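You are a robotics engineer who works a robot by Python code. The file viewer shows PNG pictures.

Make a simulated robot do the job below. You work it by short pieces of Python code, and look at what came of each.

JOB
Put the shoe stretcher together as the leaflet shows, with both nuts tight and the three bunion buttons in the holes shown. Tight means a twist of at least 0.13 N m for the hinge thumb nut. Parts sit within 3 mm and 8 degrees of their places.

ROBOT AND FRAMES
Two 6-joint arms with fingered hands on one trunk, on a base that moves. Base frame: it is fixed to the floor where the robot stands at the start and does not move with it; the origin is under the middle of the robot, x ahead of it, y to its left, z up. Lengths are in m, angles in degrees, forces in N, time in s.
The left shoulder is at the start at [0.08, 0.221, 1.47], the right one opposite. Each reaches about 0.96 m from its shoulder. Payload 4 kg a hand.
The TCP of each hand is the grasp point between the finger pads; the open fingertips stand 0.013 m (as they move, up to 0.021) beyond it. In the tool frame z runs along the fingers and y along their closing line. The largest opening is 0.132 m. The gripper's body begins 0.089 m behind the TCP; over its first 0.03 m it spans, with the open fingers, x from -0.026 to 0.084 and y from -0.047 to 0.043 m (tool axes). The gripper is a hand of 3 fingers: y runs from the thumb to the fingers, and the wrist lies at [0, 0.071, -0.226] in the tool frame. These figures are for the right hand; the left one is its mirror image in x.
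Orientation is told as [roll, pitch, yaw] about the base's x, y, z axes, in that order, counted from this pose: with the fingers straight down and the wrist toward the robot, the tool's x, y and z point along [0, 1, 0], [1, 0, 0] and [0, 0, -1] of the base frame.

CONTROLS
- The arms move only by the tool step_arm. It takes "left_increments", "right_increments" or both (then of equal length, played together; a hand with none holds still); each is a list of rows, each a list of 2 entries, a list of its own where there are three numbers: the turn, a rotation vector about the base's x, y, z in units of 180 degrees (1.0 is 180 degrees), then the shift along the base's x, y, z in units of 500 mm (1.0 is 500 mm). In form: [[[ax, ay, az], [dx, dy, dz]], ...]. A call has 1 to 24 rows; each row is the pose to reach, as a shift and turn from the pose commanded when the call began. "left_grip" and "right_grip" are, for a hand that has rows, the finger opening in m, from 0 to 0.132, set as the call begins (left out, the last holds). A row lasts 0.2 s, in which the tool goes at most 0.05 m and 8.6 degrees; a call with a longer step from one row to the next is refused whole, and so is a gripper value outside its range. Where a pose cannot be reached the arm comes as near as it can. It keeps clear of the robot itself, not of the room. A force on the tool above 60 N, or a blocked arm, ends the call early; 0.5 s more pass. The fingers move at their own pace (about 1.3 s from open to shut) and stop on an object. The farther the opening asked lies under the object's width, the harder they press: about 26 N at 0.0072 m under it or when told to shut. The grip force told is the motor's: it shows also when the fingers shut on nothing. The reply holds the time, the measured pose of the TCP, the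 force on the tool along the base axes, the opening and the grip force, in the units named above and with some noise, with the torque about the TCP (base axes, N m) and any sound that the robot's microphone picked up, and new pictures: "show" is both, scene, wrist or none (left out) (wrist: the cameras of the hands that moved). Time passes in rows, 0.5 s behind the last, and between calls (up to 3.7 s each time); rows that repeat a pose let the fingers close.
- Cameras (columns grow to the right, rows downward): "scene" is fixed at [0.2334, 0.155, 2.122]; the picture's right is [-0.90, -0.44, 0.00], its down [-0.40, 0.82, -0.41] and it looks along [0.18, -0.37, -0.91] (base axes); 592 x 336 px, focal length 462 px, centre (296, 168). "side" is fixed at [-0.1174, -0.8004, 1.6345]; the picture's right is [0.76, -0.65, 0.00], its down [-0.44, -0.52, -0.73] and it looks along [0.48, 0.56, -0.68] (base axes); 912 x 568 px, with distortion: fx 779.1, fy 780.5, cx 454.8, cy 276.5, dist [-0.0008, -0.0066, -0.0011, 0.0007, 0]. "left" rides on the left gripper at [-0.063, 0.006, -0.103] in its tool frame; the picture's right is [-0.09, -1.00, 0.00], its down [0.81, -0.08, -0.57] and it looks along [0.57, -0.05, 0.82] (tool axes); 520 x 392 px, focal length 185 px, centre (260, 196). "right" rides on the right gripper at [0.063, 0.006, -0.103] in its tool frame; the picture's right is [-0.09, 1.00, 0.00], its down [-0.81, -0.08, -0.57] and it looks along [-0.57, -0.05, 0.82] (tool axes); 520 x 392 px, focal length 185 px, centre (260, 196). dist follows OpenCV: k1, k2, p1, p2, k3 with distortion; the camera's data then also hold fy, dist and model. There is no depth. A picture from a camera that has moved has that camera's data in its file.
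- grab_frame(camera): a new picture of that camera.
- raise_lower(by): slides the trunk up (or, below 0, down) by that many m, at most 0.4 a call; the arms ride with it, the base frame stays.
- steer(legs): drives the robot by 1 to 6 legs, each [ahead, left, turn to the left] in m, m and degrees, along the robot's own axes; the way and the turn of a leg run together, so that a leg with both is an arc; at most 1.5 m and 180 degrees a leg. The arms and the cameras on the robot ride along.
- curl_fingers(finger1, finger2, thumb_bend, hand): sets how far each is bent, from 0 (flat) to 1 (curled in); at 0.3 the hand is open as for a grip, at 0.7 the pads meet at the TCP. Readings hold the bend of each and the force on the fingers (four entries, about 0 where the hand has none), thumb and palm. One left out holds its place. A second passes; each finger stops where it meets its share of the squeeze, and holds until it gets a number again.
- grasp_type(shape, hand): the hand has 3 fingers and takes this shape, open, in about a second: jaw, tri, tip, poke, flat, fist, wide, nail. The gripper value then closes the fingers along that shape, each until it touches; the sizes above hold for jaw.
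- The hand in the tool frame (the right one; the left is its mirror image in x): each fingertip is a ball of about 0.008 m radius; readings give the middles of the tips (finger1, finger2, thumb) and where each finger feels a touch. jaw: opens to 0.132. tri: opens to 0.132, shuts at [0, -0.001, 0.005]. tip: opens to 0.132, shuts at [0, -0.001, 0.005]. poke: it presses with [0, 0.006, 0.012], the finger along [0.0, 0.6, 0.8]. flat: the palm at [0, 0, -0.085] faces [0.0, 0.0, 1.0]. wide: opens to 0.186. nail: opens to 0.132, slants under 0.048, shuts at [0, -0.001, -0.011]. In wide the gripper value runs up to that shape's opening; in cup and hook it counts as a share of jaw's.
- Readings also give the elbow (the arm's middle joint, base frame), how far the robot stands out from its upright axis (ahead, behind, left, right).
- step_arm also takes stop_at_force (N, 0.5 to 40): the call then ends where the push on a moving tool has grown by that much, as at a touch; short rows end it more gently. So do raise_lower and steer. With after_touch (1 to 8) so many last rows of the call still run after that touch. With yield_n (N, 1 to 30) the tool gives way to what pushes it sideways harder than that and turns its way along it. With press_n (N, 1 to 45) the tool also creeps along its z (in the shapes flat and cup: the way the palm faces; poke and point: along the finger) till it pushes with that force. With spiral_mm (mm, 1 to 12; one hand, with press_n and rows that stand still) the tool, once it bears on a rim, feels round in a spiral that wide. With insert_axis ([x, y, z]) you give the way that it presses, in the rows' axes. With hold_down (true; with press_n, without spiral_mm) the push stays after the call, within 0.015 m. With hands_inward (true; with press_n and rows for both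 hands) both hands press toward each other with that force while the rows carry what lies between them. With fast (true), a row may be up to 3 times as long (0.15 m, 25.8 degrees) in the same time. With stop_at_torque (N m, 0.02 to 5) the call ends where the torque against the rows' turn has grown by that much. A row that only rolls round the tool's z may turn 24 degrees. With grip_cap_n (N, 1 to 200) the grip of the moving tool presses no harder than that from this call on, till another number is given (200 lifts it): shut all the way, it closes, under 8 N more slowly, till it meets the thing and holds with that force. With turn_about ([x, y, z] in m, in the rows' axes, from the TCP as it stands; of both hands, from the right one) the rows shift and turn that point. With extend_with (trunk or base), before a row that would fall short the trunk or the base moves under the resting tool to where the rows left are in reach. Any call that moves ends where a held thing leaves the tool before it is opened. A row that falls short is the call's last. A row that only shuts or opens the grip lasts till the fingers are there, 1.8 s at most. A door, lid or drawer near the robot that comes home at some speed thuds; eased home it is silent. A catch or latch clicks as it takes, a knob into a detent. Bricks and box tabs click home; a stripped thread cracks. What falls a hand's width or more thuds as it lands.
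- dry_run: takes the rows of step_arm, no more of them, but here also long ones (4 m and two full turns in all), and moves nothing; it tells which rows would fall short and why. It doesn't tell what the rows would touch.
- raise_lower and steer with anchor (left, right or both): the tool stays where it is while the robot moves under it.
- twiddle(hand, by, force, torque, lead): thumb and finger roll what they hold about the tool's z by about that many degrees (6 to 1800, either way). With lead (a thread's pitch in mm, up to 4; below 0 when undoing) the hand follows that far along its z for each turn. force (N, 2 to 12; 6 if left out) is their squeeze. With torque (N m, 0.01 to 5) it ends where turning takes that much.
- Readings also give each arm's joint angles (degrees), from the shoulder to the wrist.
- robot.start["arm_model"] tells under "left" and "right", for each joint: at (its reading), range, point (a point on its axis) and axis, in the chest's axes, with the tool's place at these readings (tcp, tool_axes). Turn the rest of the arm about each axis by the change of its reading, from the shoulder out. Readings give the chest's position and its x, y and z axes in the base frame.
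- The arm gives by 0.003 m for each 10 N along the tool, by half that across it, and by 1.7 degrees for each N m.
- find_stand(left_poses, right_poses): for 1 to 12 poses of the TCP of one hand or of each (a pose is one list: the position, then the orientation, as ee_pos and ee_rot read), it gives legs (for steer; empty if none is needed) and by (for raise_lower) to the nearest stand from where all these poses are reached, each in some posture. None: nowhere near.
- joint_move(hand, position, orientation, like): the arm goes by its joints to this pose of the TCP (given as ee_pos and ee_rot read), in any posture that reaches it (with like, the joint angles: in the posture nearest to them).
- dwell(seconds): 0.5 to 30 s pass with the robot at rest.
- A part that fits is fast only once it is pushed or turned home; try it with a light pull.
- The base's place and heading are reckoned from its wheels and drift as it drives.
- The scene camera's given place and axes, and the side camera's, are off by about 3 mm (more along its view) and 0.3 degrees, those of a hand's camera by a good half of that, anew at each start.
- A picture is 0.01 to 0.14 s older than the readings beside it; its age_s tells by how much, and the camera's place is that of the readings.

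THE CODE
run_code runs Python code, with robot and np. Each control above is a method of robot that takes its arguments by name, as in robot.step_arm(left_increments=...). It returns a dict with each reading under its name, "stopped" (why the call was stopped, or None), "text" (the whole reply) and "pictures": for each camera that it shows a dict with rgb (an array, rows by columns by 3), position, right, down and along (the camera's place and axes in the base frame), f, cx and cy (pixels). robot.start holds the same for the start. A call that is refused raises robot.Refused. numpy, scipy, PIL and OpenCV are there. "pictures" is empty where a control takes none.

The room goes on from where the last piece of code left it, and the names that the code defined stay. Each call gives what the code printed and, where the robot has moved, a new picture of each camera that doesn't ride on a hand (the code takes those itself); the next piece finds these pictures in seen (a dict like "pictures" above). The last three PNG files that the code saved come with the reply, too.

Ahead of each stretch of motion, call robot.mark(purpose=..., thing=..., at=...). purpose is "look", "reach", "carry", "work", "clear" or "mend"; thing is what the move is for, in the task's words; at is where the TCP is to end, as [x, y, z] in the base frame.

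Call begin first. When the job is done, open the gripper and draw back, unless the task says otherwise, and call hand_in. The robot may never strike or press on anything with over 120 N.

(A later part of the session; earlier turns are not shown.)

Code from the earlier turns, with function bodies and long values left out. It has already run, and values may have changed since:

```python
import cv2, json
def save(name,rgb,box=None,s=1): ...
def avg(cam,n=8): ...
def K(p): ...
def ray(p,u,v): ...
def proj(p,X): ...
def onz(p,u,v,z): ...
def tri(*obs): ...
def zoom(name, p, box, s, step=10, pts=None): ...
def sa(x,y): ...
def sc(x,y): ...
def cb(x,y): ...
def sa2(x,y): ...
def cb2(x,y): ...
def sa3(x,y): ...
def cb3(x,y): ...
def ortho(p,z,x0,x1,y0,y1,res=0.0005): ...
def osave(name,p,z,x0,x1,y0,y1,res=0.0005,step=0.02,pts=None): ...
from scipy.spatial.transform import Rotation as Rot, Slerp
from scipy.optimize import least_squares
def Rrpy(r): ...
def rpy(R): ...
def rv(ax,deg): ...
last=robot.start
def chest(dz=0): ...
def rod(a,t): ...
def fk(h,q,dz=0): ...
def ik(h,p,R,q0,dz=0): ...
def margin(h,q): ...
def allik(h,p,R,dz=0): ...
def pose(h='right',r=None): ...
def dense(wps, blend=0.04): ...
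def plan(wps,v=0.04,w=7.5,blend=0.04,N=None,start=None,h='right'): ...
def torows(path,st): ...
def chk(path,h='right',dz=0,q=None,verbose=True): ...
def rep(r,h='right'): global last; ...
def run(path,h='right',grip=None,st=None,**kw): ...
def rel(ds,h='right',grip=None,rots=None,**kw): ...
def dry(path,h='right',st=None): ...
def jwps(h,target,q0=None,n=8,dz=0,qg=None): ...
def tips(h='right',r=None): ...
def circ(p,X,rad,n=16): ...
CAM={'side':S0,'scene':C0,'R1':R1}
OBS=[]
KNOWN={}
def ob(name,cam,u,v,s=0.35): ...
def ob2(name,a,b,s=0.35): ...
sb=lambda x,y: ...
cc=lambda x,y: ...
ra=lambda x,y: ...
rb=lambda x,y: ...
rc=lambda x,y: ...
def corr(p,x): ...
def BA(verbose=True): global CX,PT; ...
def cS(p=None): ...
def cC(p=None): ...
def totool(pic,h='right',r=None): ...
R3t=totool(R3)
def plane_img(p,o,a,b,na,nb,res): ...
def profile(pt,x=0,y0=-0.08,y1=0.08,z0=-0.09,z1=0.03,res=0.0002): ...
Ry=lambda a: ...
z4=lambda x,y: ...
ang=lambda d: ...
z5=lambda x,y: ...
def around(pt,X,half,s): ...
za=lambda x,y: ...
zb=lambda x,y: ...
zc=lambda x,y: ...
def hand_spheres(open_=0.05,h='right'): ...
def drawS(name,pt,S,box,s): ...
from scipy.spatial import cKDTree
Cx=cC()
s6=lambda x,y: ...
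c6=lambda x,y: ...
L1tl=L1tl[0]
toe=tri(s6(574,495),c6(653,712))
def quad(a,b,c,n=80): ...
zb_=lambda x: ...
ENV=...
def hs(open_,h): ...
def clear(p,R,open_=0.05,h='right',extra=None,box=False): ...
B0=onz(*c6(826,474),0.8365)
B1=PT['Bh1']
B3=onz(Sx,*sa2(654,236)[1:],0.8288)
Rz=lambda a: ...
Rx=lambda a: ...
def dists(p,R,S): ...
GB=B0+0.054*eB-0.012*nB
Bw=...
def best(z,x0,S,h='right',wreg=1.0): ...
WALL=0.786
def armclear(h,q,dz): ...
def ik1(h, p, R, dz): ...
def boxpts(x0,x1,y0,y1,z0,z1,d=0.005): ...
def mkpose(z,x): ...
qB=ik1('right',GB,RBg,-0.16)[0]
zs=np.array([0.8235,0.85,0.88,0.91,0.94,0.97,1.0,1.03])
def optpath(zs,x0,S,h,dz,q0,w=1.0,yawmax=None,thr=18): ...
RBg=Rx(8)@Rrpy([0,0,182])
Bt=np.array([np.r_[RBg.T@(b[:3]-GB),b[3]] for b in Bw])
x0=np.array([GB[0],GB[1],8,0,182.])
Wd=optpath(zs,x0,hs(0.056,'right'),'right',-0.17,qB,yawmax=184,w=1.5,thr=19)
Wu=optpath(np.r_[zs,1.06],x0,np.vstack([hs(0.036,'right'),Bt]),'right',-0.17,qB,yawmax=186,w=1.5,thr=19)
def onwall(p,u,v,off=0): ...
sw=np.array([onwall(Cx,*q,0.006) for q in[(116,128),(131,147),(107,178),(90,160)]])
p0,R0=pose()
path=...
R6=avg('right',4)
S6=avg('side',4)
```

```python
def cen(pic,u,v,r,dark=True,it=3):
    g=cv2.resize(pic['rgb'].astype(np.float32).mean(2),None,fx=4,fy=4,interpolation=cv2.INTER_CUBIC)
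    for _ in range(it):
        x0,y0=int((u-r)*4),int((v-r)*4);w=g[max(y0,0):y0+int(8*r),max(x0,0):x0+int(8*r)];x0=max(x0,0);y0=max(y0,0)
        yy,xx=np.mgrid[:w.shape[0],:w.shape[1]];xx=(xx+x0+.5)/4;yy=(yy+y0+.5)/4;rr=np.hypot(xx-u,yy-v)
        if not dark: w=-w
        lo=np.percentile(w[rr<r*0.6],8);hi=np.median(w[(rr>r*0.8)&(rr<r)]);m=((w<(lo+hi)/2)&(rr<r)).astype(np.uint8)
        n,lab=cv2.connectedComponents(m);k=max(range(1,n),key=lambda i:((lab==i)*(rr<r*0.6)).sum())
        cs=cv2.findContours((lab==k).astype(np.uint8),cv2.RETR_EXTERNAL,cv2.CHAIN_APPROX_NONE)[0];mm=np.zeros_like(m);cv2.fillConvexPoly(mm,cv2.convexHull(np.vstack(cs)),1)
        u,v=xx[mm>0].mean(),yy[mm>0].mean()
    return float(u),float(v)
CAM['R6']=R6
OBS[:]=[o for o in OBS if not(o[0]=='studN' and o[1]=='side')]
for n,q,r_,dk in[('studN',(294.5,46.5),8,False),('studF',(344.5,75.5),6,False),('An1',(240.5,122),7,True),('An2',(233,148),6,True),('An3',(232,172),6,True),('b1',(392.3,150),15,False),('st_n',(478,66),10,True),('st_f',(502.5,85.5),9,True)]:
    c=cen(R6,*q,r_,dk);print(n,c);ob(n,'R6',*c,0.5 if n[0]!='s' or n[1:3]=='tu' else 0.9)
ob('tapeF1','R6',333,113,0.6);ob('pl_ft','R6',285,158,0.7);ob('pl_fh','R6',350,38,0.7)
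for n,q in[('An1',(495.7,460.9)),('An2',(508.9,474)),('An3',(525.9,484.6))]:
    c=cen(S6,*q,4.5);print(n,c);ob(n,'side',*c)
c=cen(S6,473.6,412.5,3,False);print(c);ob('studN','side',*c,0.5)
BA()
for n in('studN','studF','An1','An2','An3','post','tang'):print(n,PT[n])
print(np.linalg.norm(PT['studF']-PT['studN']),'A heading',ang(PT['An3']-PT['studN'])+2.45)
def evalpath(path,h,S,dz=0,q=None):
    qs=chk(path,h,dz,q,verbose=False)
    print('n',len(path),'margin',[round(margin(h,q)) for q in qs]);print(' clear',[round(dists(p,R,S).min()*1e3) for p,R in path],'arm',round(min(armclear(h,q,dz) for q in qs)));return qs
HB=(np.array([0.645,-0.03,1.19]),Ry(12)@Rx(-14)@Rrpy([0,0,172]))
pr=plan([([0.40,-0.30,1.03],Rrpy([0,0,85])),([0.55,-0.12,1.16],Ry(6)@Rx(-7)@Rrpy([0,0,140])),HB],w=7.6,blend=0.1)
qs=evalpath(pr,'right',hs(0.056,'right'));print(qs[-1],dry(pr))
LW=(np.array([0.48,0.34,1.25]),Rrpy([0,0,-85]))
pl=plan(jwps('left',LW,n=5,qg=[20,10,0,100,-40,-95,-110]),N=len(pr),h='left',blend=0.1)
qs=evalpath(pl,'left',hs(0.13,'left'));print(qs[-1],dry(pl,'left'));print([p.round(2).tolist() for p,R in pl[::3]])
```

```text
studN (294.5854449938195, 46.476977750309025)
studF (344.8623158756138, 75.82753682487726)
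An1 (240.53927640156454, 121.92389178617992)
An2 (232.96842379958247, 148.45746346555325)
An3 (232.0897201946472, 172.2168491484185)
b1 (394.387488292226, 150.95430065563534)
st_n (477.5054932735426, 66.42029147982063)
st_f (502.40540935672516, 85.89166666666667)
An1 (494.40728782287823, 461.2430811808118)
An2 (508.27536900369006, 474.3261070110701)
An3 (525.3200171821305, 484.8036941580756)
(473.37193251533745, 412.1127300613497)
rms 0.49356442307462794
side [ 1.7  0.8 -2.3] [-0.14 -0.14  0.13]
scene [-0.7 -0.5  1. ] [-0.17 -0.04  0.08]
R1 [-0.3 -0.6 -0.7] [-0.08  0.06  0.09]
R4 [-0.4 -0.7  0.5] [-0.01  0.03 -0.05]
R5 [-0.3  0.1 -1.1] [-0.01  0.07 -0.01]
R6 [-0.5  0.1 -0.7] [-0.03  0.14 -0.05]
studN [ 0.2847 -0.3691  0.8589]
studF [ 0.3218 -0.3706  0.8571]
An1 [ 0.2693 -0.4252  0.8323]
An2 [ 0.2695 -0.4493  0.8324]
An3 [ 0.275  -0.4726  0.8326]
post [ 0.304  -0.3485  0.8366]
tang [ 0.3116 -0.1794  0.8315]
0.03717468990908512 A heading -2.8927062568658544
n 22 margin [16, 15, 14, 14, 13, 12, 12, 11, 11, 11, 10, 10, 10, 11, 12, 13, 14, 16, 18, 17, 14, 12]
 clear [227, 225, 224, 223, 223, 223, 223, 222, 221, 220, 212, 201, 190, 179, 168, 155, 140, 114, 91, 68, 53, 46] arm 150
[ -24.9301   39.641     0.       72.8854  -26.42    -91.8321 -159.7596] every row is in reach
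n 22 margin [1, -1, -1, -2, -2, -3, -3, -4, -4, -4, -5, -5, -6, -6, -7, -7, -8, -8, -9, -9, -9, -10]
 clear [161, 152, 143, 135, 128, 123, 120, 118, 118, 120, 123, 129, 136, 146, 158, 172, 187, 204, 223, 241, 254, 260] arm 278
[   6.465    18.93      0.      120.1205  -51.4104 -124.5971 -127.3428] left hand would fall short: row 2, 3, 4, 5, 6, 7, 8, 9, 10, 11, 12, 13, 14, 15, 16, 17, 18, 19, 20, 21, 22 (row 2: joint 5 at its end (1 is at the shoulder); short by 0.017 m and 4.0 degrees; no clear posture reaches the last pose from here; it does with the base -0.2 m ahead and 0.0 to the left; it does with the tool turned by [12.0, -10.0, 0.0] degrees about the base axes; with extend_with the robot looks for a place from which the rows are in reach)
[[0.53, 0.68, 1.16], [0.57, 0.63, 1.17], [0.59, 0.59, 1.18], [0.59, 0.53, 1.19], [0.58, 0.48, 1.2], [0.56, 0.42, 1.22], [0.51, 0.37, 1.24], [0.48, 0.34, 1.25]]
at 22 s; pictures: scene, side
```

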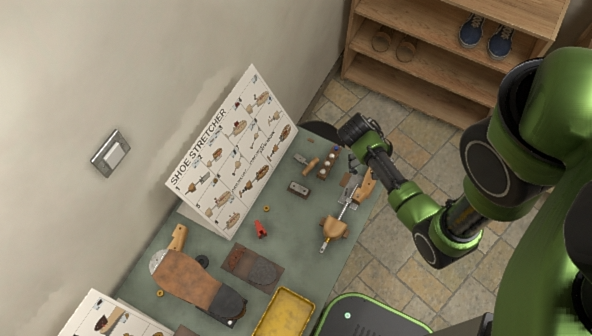

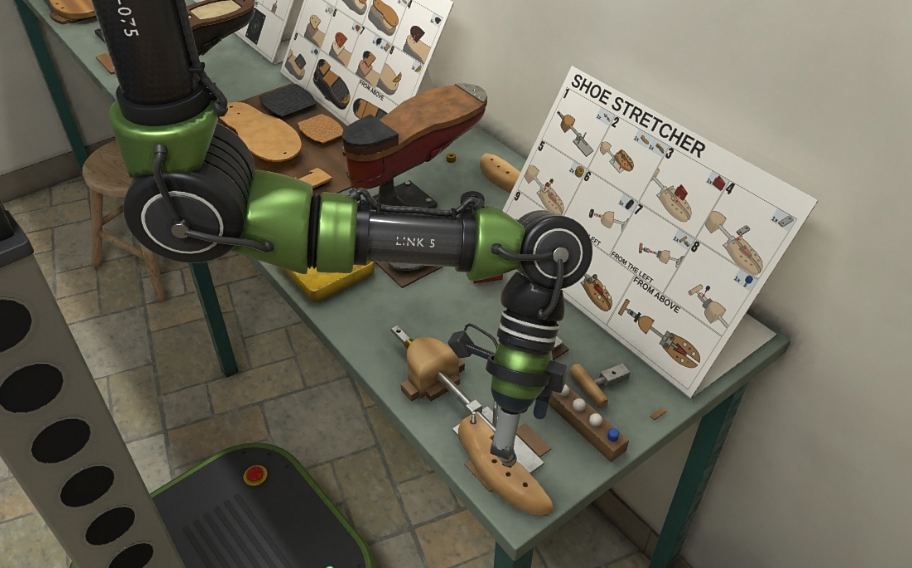

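```python
LW=(np.array([0.53,0.35,1.21]),Ry(-22)@Rrpy([0,0,-85]))
pl=plan(jwps('left',LW,n=5,qg=[20,10,0,100,-40,-95,-110]),N=len(pr),h='left',blend=0.1)
qs=evalpath(pl,'left',hs(0.13,'left'));print(qs[-1]);t=dry(pl,'left');print(t)
print('after lowering',(dists(LW[0]-[0,0,0.2],LW[1],hs(0.13,'left'))*1e3).round(0),[(dists(HB[0]-[0,0,z],HB[1],hs(0.056,'right'))*1e3).round(0) for z in(0.1,0.17)])
def run2(pr,pl,gr=None,gl=None,**kw):
    a=dict(right_increments=torows(pr,pose('right')),left_increments=torows(pl,pose('left')))
    if gr is not None:a['right_grip']=gr
    if gl is not None:a['left_grip']=gl
    r=robot.step_arm(**a,**kw);rep(r,'right');print('  left',r['left_ee_pos'],r['left_ee_rot'],r['left_force']);return r
if t.startswith('every'):
    robot.mark(purpose='reach',thing='far toe half',at=GB.tolist())
    r=run2(pr,pl,gl=0.04)
    if not r['stopped']:
        r=rep(robot.raise_lower(by=-0.17));print(r['left_ee_pos'])
        R7=avg('right',4);r7=last;L7=avg('left',2)
        zoom('a.png',R7,(0,0,520,392),2.8,20,pts=proj(R7,[B0,B1,B3,PT['ring'],PT['nut2'],L1tl,toe[0]]))
```

```text
n 22 margin [2, 0, 1, 1, 2, 2, 3, 3, 4, 5, 5, 6, 6, 7, 7, 8, 8, 9, 9, 10, 10, 11]
 clear [162, 153, 139, 127, 117, 111, 107, 104, 104, 105, 107, 112, 117, 125, 134, 145, 158, 173, 190, 208, 220, 226] arm 284
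[   8.5818    9.2381    0.      122.8333  -38.1736 -104.2896 -104.7058]
every row is in reach
after lowering [146. 377. 123. 165. 385. 242.] [array([109.,  64., 192., 229.,  55.,  66.]), array([ 46.,  52., 160., 175.,  83.,  66.])]
t 27.3 stopped None
  ee_pos [0.6465, -0.0288, 1.1892];  ee_rot [15.4, -10.5, 172.1];  force [0.0, -0.6, 0.4];  moment [-0.02, 0.0, 0.01];  gripper_width 0.0558;  grasp_force 0.0;  finger forces [0.1, 0.0, 0.0, 0.0, 0.1, 0.0];  fingertips [[0.0125, 0.0366, 0.005], [-0.0122, 0.0363, 0.0052], [0.0007, -0.0372, 0.0037]];  joint angles [-25.0, 39.5, 0.0, 73.6, -26.1, -92.7, -160.0]; chest [0.0051, 0.0007, 1.5842]
  | left joints allow a turn about the tool's z of: [70.0, -10.0]
  | right joints allow a turn about the tool's z of: [70.0, -10.0]
  left [0.528, 0.3476, 1.2125] [21.8, -2.3, -85.3] [0.0, 0.7, -0.4]
t 30.0 stopped None
  ee_pos [0.6449, -0.0295, 1.02];  ee_rot [15.4, -10.5, 172.1];  force [0.6, -0.3, 0.1];  moment [0.0, 0.0, 0.03];  gripper_width 0.0558;  grasp_force 0.1;  finger forces [0.1, 0.1, 0.0, 0.1, 0.1, 0.0];  fingertips [[0.0125, 0.0366, 0.005], [-0.0122, 0.0363, 0.0052], [0.0007, -0.0372, 0.0037]];  joint angles [-25.1, 39.5, 0.0, 73.2, -26.1, -92.4, -159.7]; chest [0.0037, 0.0015, 1.416]
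[0.5286, 0.3487, 1.043]
at 30 s; pictures: scene, side, a.png
```

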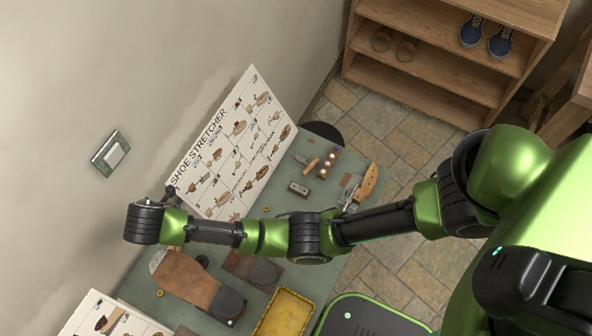

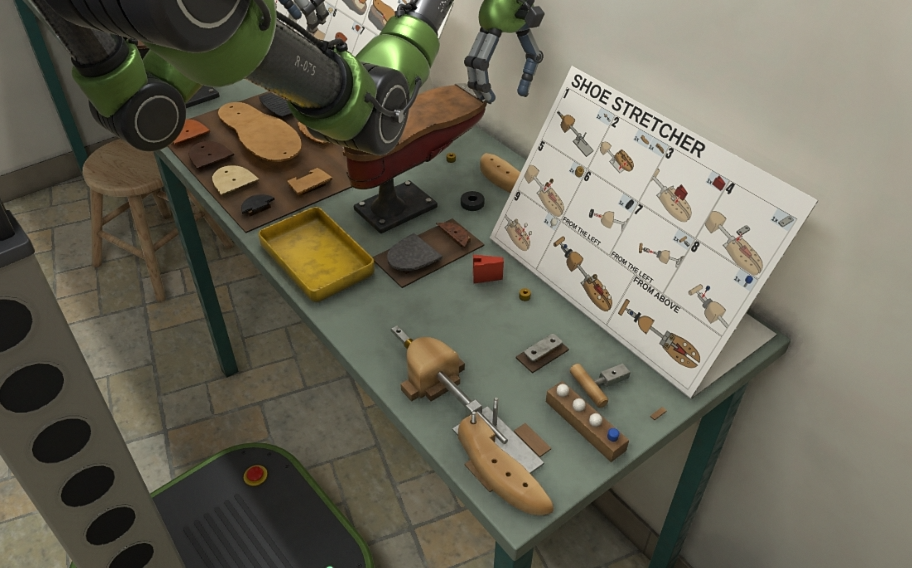

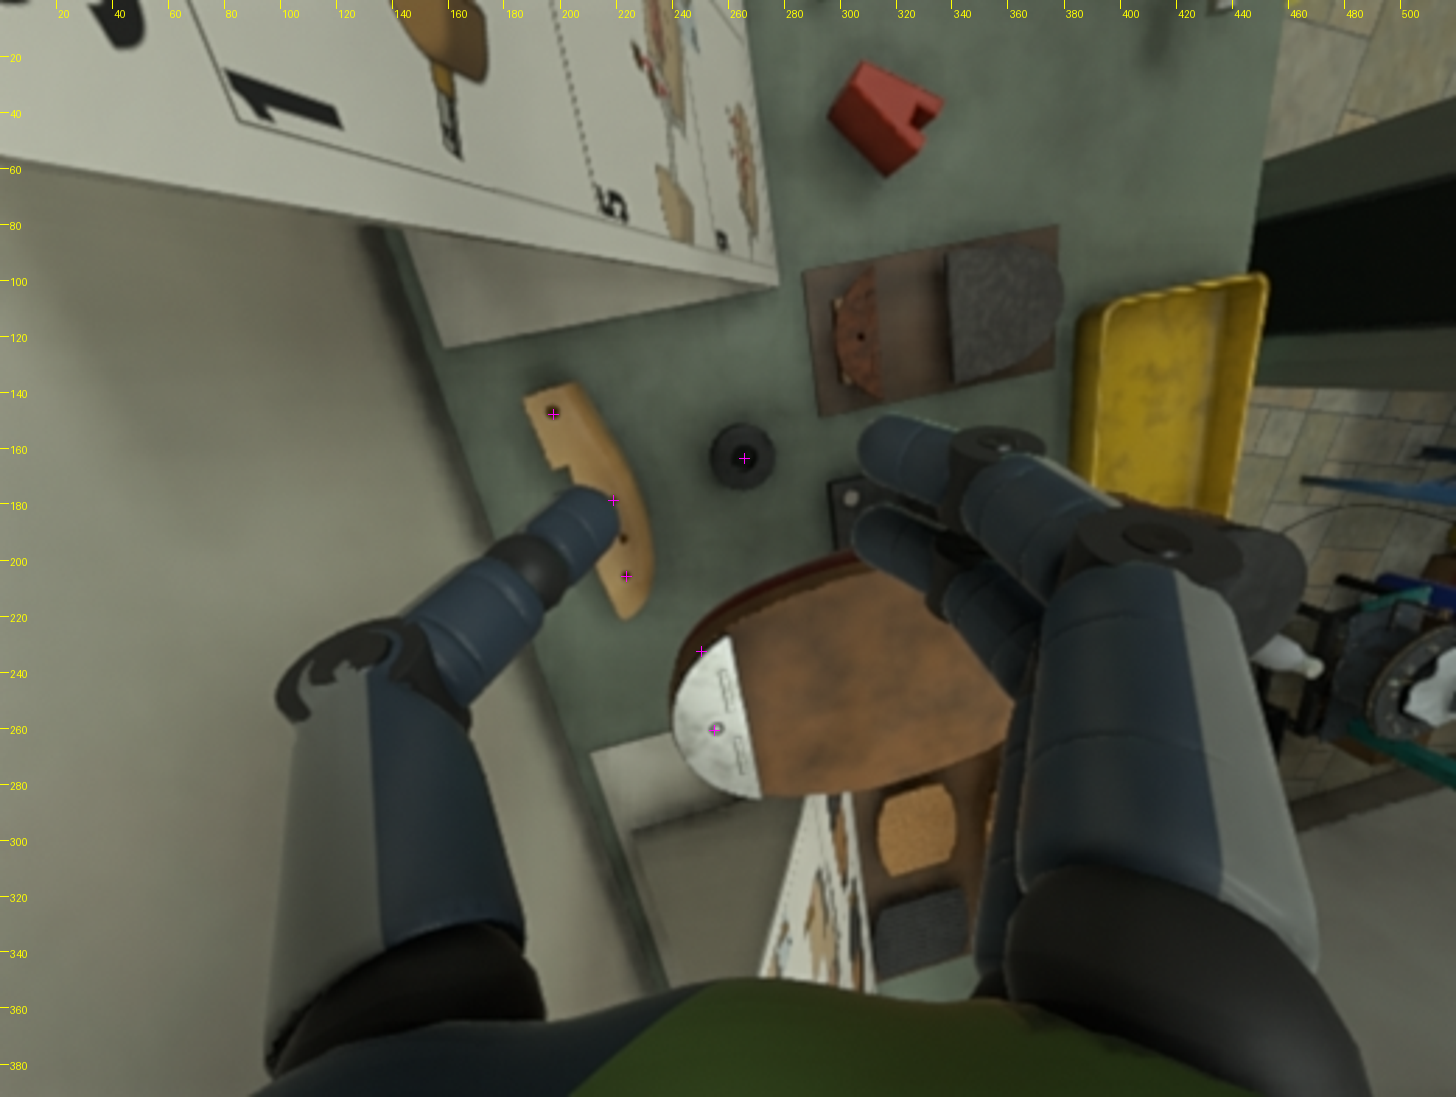

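```python
w97=(Wd[5][0]+[-0.004,0,0],Rz(-3)@Wd[5][1])
path=plan([w97,(Wd[4][0],Rz(-1)@Wd[4][1])]+Wd[3:0:-1],v=0.018,w=4,blend=0.015)
qs=evalpath(path,'right',hs(0.056,'right'));t=dry(path);print(t)
if t.startswith('every'):
    r=run(path)
    R8=avg('right',4);r8=last;S8=avg('side',3)
    zoom('a.png',R8,(0,0,520,392),2.8,20,pts=proj(R8,[B0,B1,B3,PT['ring'],PT['nut2']]))
    zoom('b.png',S8,(400,0,640,260),5,20)
```

```text
n 13 margin [12, 10, 9, 8, 7, 7, 7, 8, 8, 9, 10, 11, 11]
 clear [42, 34, 29, 26, 20, 17, 17, 18, 19, 18, 18, 19, 19] arm 37
every row is in reach
t 33.1 stopped None
  ee_pos [0.6941, -0.0119, 0.8495];  ee_rot [-2.8, -6.3, -176.5];  force [-0.7, -0.7, -0.5];  moment [0.01, -0.01, -0.03];  gripper_width 0.0558;  grasp_force 0.1;  finger forces [0.0, 0.1, 0.1, 0.0, 0.1, 0.0];  fingertips [[0.0125, 0.0366, 0.005], [-0.0122, 0.0363, 0.0052], [0.0007, -0.0372, 0.0037]];  joint angles [-18.8, 37.8, 0.0, 48.5, -7.8, -53.2, -160.7]; chest [0.004, 0.0013, 1.416]
  | right joints allow a turn about the tool's z of: [50.0, 0.0]
at 33 s; pictures: scene, side, a.png, b.png
```

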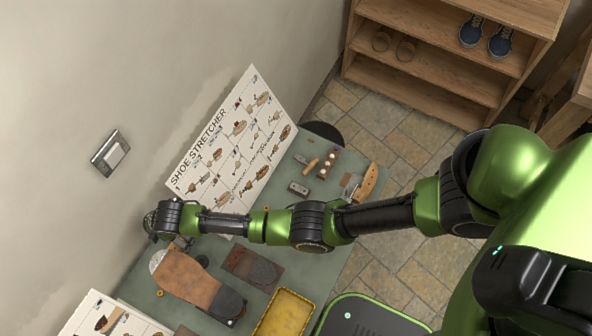

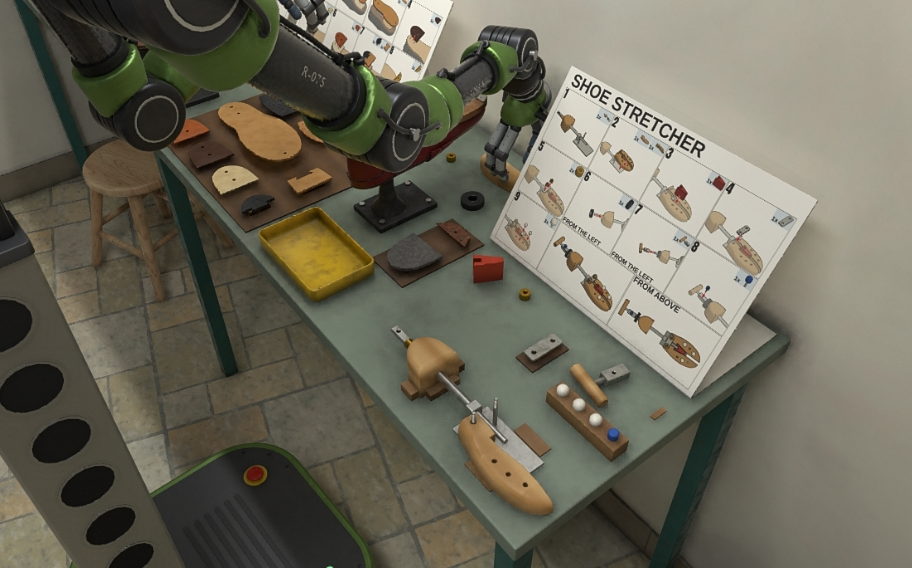

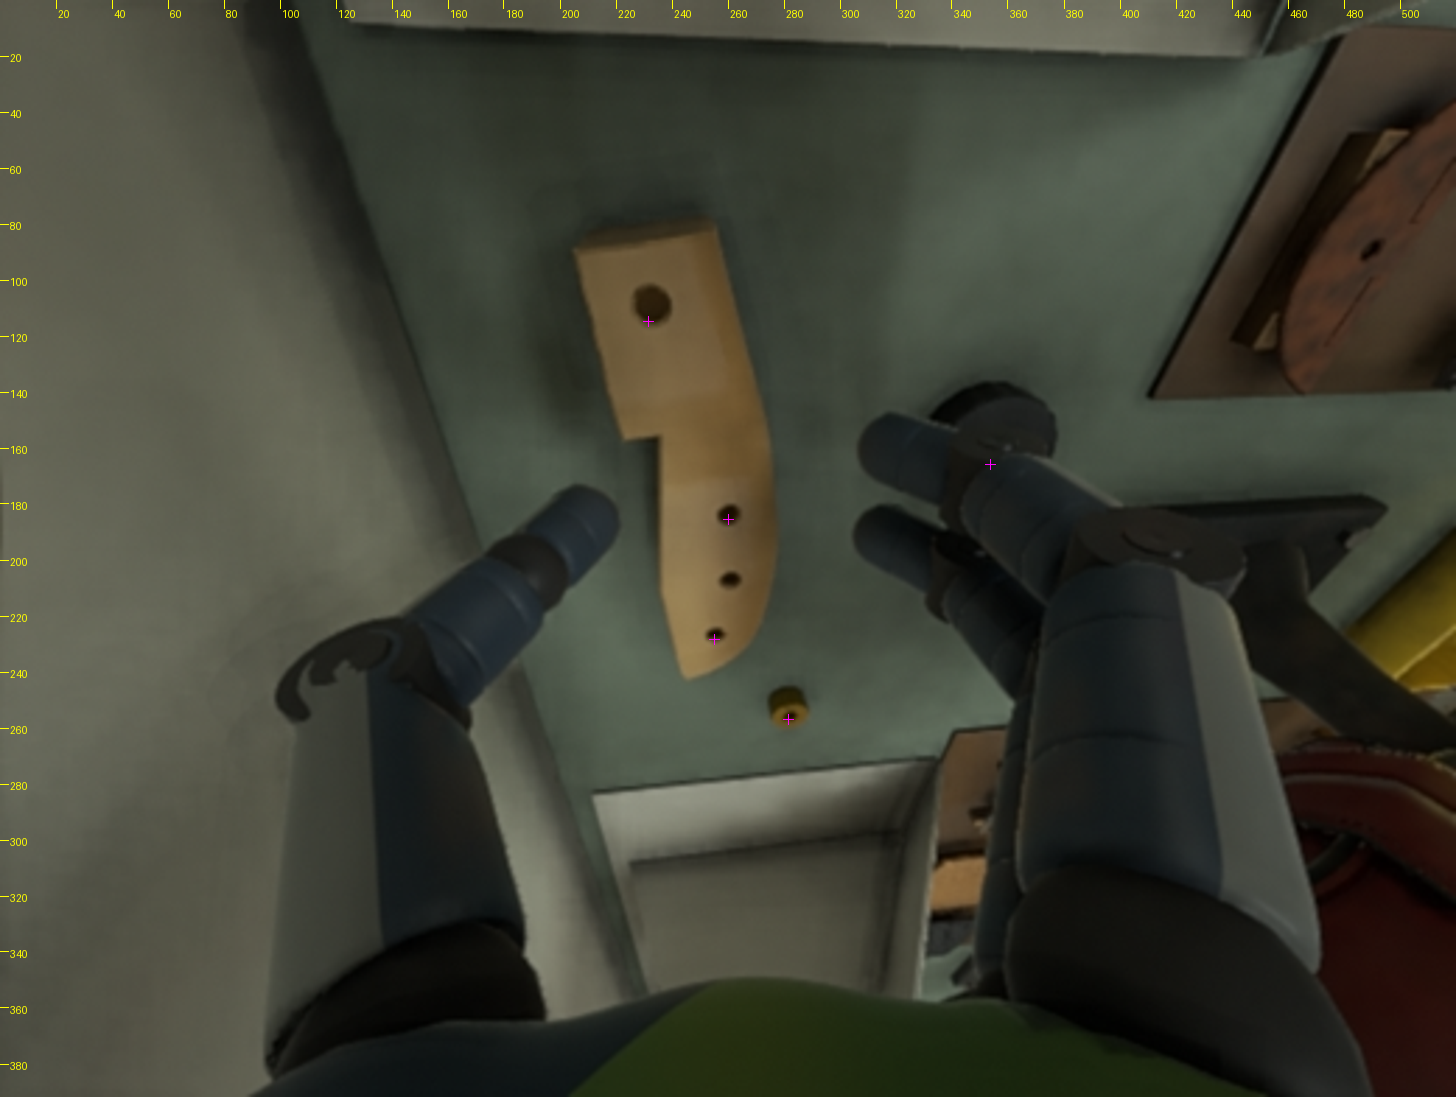

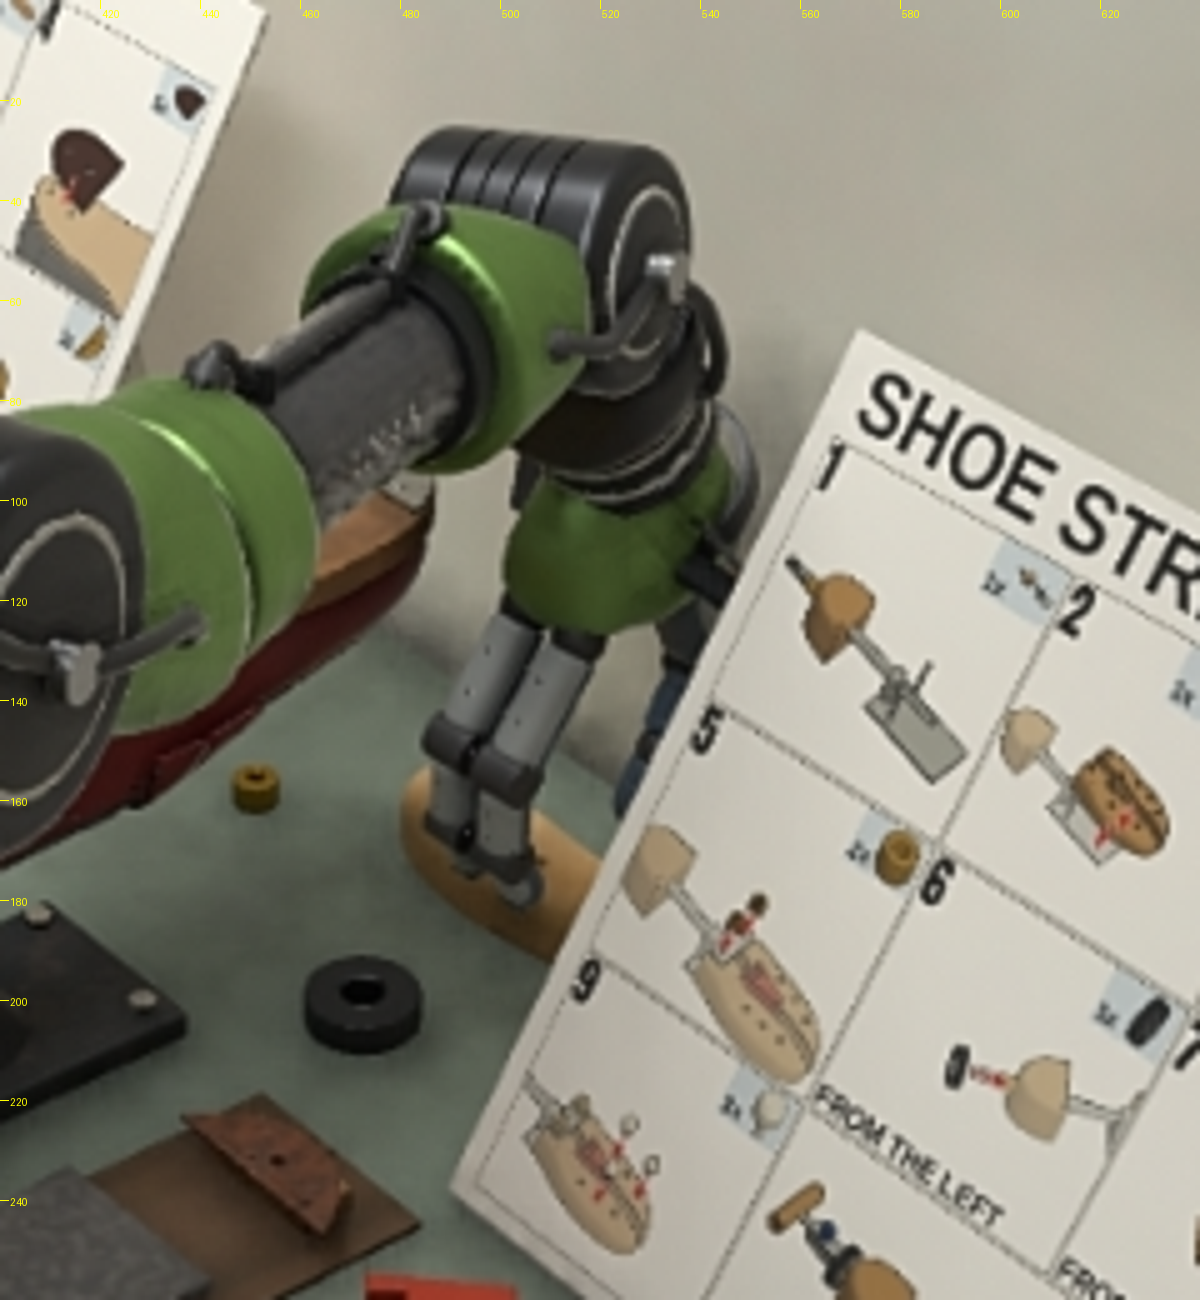

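```python
CAM['R7']=R7;CAM['R8']=R8
for n,q,r_ in[('Bh0',(232.8,108.5),11),('Bh1',(260.3,183.3),6.5),('Bh2',(261,207),5.5),('Bh3',(255.6,226.8),5),('tph',(490,88.5),7)]:
    c=cen(R8,*q,r_);print(n,c);ob(n,'R8',*c,0.4)
for n,q,r_ in[('Bh0',(197.7,147),4.5),('Bh2',(222.8,192.3),3),('Bh3',(224,205.5),3),('tph',(307.4,120.2),3.5),('toe',(255.8,260.2),4)]:
    c=cen(R7,*q,r_);print(n,c);ob(n,'R7',*c,0.4)
ob('nut2','R8',282,255.6,0.8)
ob('toe','side',*s6(574,495)[1:],0.7);ob('toe','scene',*c6(653,712)[1:],0.5)
ob('Bh0','scene',*c6(826,474)[1:]);ob('Bh2','side',*sa2(708,291)[1:]);ob('Bh3','side',*sa2(654,236)[1:])
def camR(p): return np.array([p['right'],p['down'],p['along']]).T
def mount(p,m):
    q=dict(p);Rc=camR(p);q['position']=p['position']+Rc@m[:3];R2=Rc@Rot.from_rotvec(m[3:]).as_matrix()
    q['right'],q['down'],q['along']=R2.T;return q
TIPS={'R':(R3t,np.array([[0.0118,0.0411,0.0045],[-0.0115,0.041,0.0047],[-0.0003,-0.042,0.0046]]),None)}
tipuv=proj(R3t,TIPS['R'][1])+np.array([[0.3,0.0],[0.3,0.2],[-0.2,-0.3]])
MT={'R':np.zeros(6),'L':np.zeros(6)}
def BA(verbose=True):
    global CX,PT
    cams=list(CAM);names=[n for n in dict.fromkeys(o[0] for o in OBS) if n not in KNOWN and sum(o[0]==n for o in OBS)>1]
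    X0=[PT[n] if n in PT else tri(*[(CAM[o[1]],o[2],o[3]) for o in OBS if o[0]==n])[0] for n in names]
    nc=len(cams);by={c:[o for o in OBS if o[1]==c and (o[0] in names or o[0] in KNOWN)] for c in cams}
    def f(x):
        m={'R':x[-12:-6],'L':x[-6:]}
        P=dict(KNOWN);P.update({n:x[6*nc+3*i:6*nc+3*i+3] for i,n in enumerate(names)})
        res=[np.r_[v[:3]/0.0017,np.degrees(v[3:])/0.17] for v in m.values()]+[((proj(mount(R3t,m['R']),TIPS['R'][1])-tipuv)/0.9).ravel()]
        for i,c in enumerate(cams):
            xc=x[6*i:6*i+6];sp,sr=(0.004,0.3) if c in('side','scene') else (0.0007,0.13)
            res.append(np.r_[xc[:3]/sp,np.degrees(xc[3:])/sr])
            if by[c]:
                cam=corr(mount(CAM[c],m[c[0]]) if c[0] in m else CAM[c],xc)
                uv=np.atleast_2d(proj(cam,[P[o[0]] for o in by[c]]))
                res.append(((uv-np.array([o[2:4] for o in by[c]]))/np.array([o[4] for o in by[c]])[:,None]).ravel())
        return np.concatenate(res)
    s=least_squares(f,np.r_[np.ravel([CX.get(c,np.zeros(6)) for c in cams]),np.ravel(X0),MT['R'],MT['L']],x_scale=1e-3,loss='soft_l1',f_scale=1.5,max_nfev=15)
    CX={c:s.x[6*i:6*i+6] for i,c in enumerate(cams)};PT={n:s.x[6*nc+3*i:6*nc+3*i+3] for i,n in enumerate(names)}
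    MT['R'],MT['L']=s.x[-12:-6],s.x[-6:]
    if verbose:
        print('rms',np.sqrt(np.mean(s.fun**2)),'mount',{k:((v[:3]*1e3).round(1),np.degrees(v[3:]).round(2)) for k,v in MT.items()})
        for c in cams: print(c,(CX[c][:3]*1e3).round(1),np.degrees(CX[c][3:]).round(2),end=' | ')
        print()
def cal(name): return corr(mount(CAM[name],MT[name[0]]),CX[name])
def mR(p): return mount(p,MT['R'])
BA()
for n in('Bh0','Bh1','Bh2','Bh3','studN','studF','An1','a0','a1','nut2','ring','tapeF1'):print(n,PT[n])
print(np.linalg.norm(PT['studF']-PT['studN']))
```

```text
Bh0 (232.98259762309, 108.78300084889644)
Bh1 (260.4410237388724, 183.95808605341247)
Bh2 (261.0550894854586, 207.1177293064877)
Bh3 (255.63611111111112, 226.63214285714287)
tph (489.93297101449275, 89.36878881987577)
Bh0 (197.45804195804195, 147.1993006993007)
Bh2 (222.77323008849558, 192.35730088495575)
Bh3 (223.6658163265306, 205.59438775510205)
tph (307.531914893617, 120.32978723404256)
toe (255.9795994065282, 260.4699554896142)
rms 0.45919251272420114 mount {'R': (array([-0.1, -0.2,  1.3]), array([-0.05, -0.01, -0.05])), 'L': (array([ 0., -0.,  0.]), array([ 0., -0., -0.]))}
side [ 2.2  0.8 -2.5] [-0.17 -0.11  0.14] | scene [-0.6 -1.3 -0.1] [-0.16 -0.03  0.09] | R1 [-0.2 -0.5 -0.3] [-0.05  0.04  0.07] | R4 [-0.2 -0.4  0.7] [-0.02 -0.01 -0.05] | R5 [-0.1  0.3 -0.6] [-0.    0.04 -0.  ] | R6 [-0.6  0.3 -0.4] [ 0.01  0.1  -0.03] | R7 [-0.2 -0.2 -0.2] [-0.03  0.05 -0.05] | R8 [0.4 0.6 0.4] [0.05 0.   0.02] | 
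Bh0 [ 0.7066 -0.0565  0.8349]
Bh1 [0.6919 0.0001 0.8284]
Bh2 [0.6922 0.0241 0.8285]
Bh3 [0.6979 0.048  0.828 ]
studN [ 0.2846 -0.3696  0.8585]
studF [ 0.3217 -0.371   0.8565]
An1 [ 0.2694 -0.4257  0.8318]
a0 [ 0.4001 -0.1165  0.8357]
a1 [ 0.3853 -0.1727  0.8289]
nut2 [0.6663 0.1238 0.8115]
ring [ 0.6077 -0.0024  0.8142]
tapeF1 [ 0.3528 -0.3955  0.8036]
0.03717475374570524
at 33 s; pictures: none, as the robot has not moved
```

```python
B0=PT['Bh0'].copy();dB=PT['Bh3']-B0;aB=np.arctan2(-dB[0],dB[1])-np.radians(2.45);eB=np.array([-np.sin(aB),np.cos(aB),0]);nB=np.array([np.cos(aB),np.sin(aB),0])
GB=B0+0.0537*eB-0.0115*nB;GB[2]=0.8228;RBg=Rx(8)@Rrpy([0,0,182])
path=plan([(GB+[0.0005,-0.003,0.012],Ry(2)@Rx(6.5)@Rrpy([0,0,182.5])),(GB,RBg)],v=0.012,w=3.5,blend=0.008)
qs=evalpath(path,'right',hs(0.056,'right'))
r=run(path)
if not r['stopped']:
    R9=avg('right',2)
    r=rel([[0,0,0]],grip=0.0)
    R10=avg('right',4);r10=last
    save('a.png',np.hstack([R9['rgb'],R10['rgb']]),None,1.5)
```

```text
n 5 margin [12, 13, 14, 15, 15]
 clear [19, 20, 18, 16, 16] arm 38
t 34.4 stopped None
  ee_pos [0.6927, -0.0048, 0.8229];  ee_rot [-7.9, 0.2, -177.9];  force [-0.1, -0.4, -0.6];  moment [0.0, 0.0, 0.04];  gripper_width 0.0558;  grasp_force 0.1;  finger forces [0.1, 0.0, 0.0, 0.1, 0.0, 0.0];  fingertips [[0.0125, 0.0366, 0.005], [-0.0122, 0.0363, 0.0052], [0.0007, -0.0372, 0.0037]];  joint angles [-18.6, 32.4, 0.0, 51.7, -6.9, -43.5, -157.4]; chest [0.004, 0.0014, 1.4159]
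  | right joints allow a turn about the tool's z of: [60.0, -10.0]
t 37.1 stopped None
  ee_pos [0.6916, -0.0043, 0.8225];  ee_rot [-7.9, 0.1, -177.9];  force [0.4, -0.3, 0.0];  moment [0.03, 0.01, 0.02];  gripper_width 0.0298;  grasp_force 23.4;  finger forces [10.3, 10.4, 0.1, 0.0, 20.6, 0.0];  fingertips [[0.0119, 0.0177, 0.0056], [-0.0123, 0.0199, 0.0048], [-0.0001, -0.0253, 0.0029]];  joint angles [-18.7, 32.4, 0.0, 51.6, -7.0, -43.5, -157.2]; chest [0.004, 0.0013, 1.4159]
  | left_mean force: [-0.11, 0.04, 0.08]
  | right_mean force: [-0.04, -0.02, 0.13]
  | right_touch: [[0.0109, 0.0136, 0.0047], [-0.0113, 0.015, 0.0054], [-0.0009, -0.0188, 0.0033]]
  | right joints allow a turn about the tool's z of: [60.0, -10.0]
at 37 s; pictures: scene, side, a.png
```

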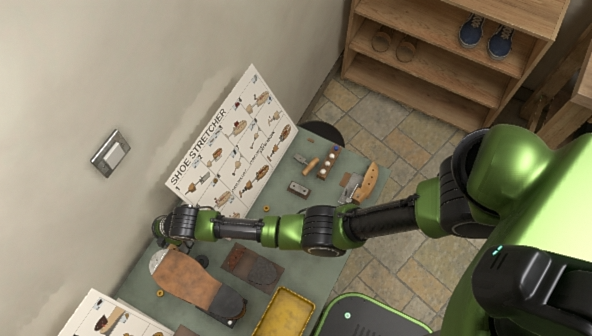

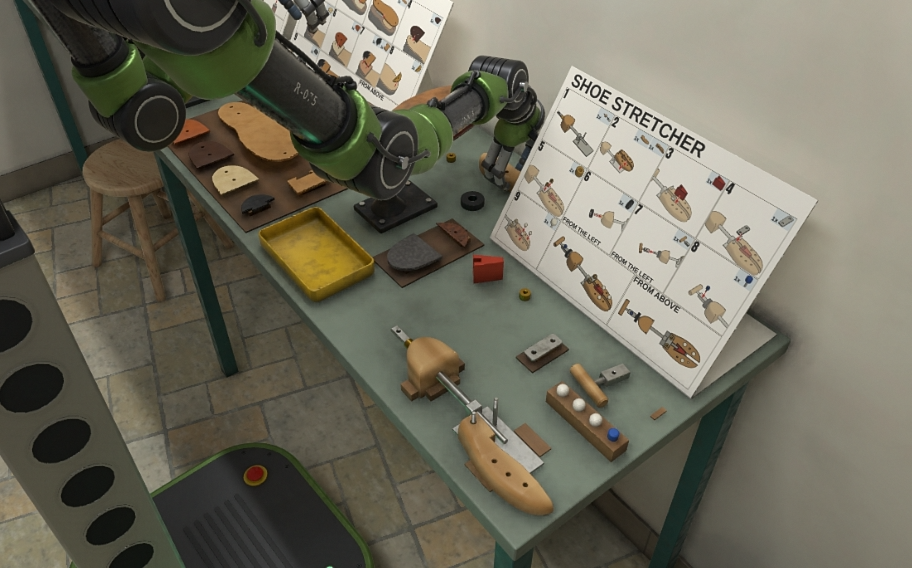

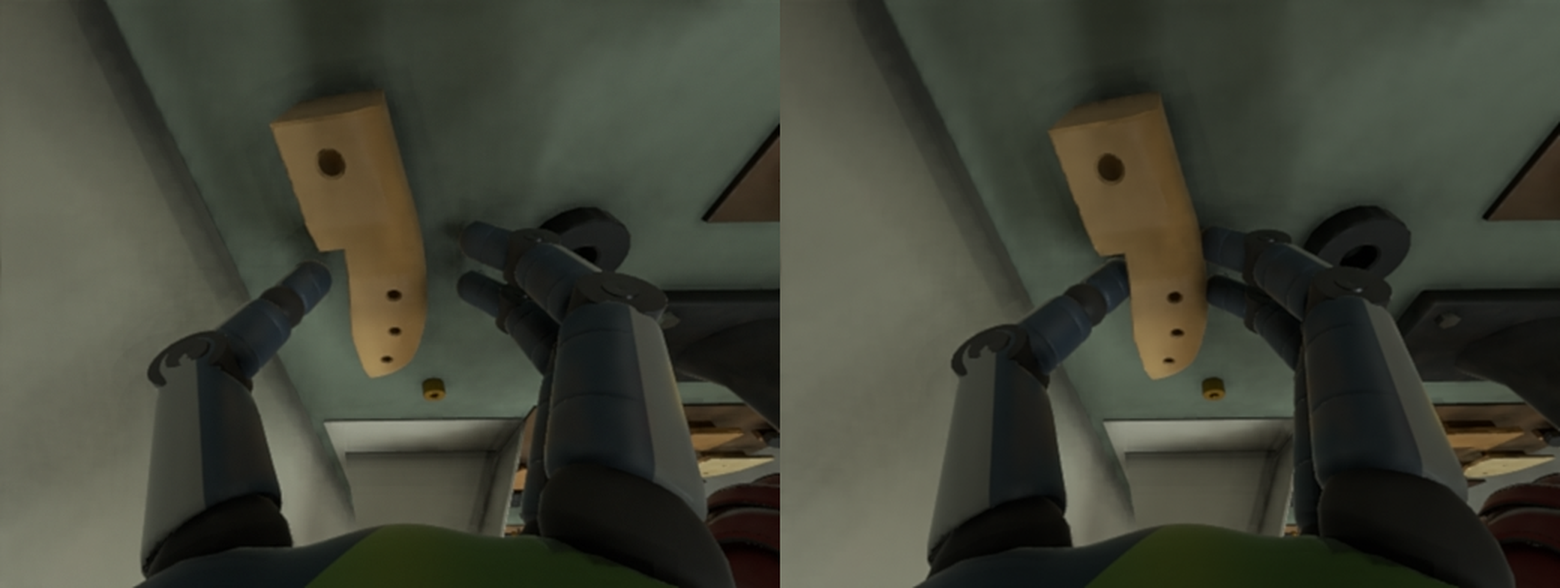

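```python
R10m=mR(R10);p10,Rg=pose()
cB=[cen(R10,*q,r_) for q,r_ in[((220.5,111.5),13),((263,198),7),((265,222),6),((259.3,240.5),5)]];print(cB)
Bw10=[onz(R10m,*c,z) for c,z in zip(cB,(0.835,0.8283,0.8283,0.8283))];print(np.array(Bw10))
hB=Rg.T@(Bw10[0]-p10);upB=Rg.T@np.array([0,0,1.]);print('hole in tool',hB)
dB=Bw10[3]-Bw10[0];aB2=np.arctan2(-dB[0],dB[1])-np.radians(2.45);eBt=Rg.T@np.array([-np.sin(aB2),np.cos(aB2),0]);print(np.degrees(aB2))
SB=np.vstack([hs(0.032,'right'),Bt])
HB2=(np.array([0.665,-0.035,1.075]),Ry(4)@Rx(-16)@Rrpy([0,0,176]))
path=plan([(p10+[0.001,-0.002,0.012],Ry(1)@Rx(-1)@Rg)]+Wu[1:7]+[(np.array([0.70,-0.018,1.04]),Ry(4)@Rx(-20)@Rrpy([0,0,183])),HB2],v=0.02,w=4.5,blend=0.012)
qs=evalpath(path,'right',SB);t=dry(path);print(t)
if t.startswith('every'):
    robot.mark(purpose='carry',thing='far toe half',at=[0.335,-0.425,0.826])
    r=run(path)
    R11=avg('right',3);save('a.png',np.hstack([R10['rgb'],R11['rgb']]),None,1.5)
```

```text
[(220.64549582719687, 112.16261659302896), (263.4136202830189, 198.24882075471697), (265.08842794759823, 221.742903930131), (259.54420152091257, 240.34268060836501)]
[[ 0.706  -0.0542  0.835 ]
 [ 0.6909  0.0017  0.8283]
 [ 0.6908  0.0253  0.8283]
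 [ 0.6961  0.0487  0.8283]]
hole in tool [ 0.0482 -0.0126 -0.0193]
3.0352844704249136
n 16 margin [14, 12, 11, 9, 8, 7, 6, 6, 6, 5, 5, 4, 5, 6, 6, 7]
 clear [17, 19, 19, 19, 18, 17, 19, 19, 18, 19, 17, 14, 12, 20, 30, 35] arm 44
every row is in reach
t 40.8 stopped None
  ee_pos [0.6668, -0.035, 1.0755];  ee_rot [16.1, -2.3, 176.0];  force [0.1, 0.5, -1.3];  moment [0.0, 0.0, -0.01];  gripper_width 0.029;  grasp_force 26.2;  finger forces [12.0, 11.4, 0.0, 0.0, 23.6, 0.0];  fingertips [[0.0119, 0.0177, 0.0056], [-0.0123, 0.0199, 0.0048], [-0.0001, -0.0253, 0.0029]];  joint angles [-25.6, 39.9, 0.0, 81.1, -29.2, -91.3, -165.2]; chest [0.0041, 0.0016, 1.4159]
  | right_touch: [[0.0109, 0.013, 0.0051], [-0.0118, 0.0151, 0.0052], [-0.0009, -0.0193, 0.0031]]
  | right joints allow a turn about the tool's z of: [70.0, 0.0]
at 41 s; pictures: scene, side, a.png
```

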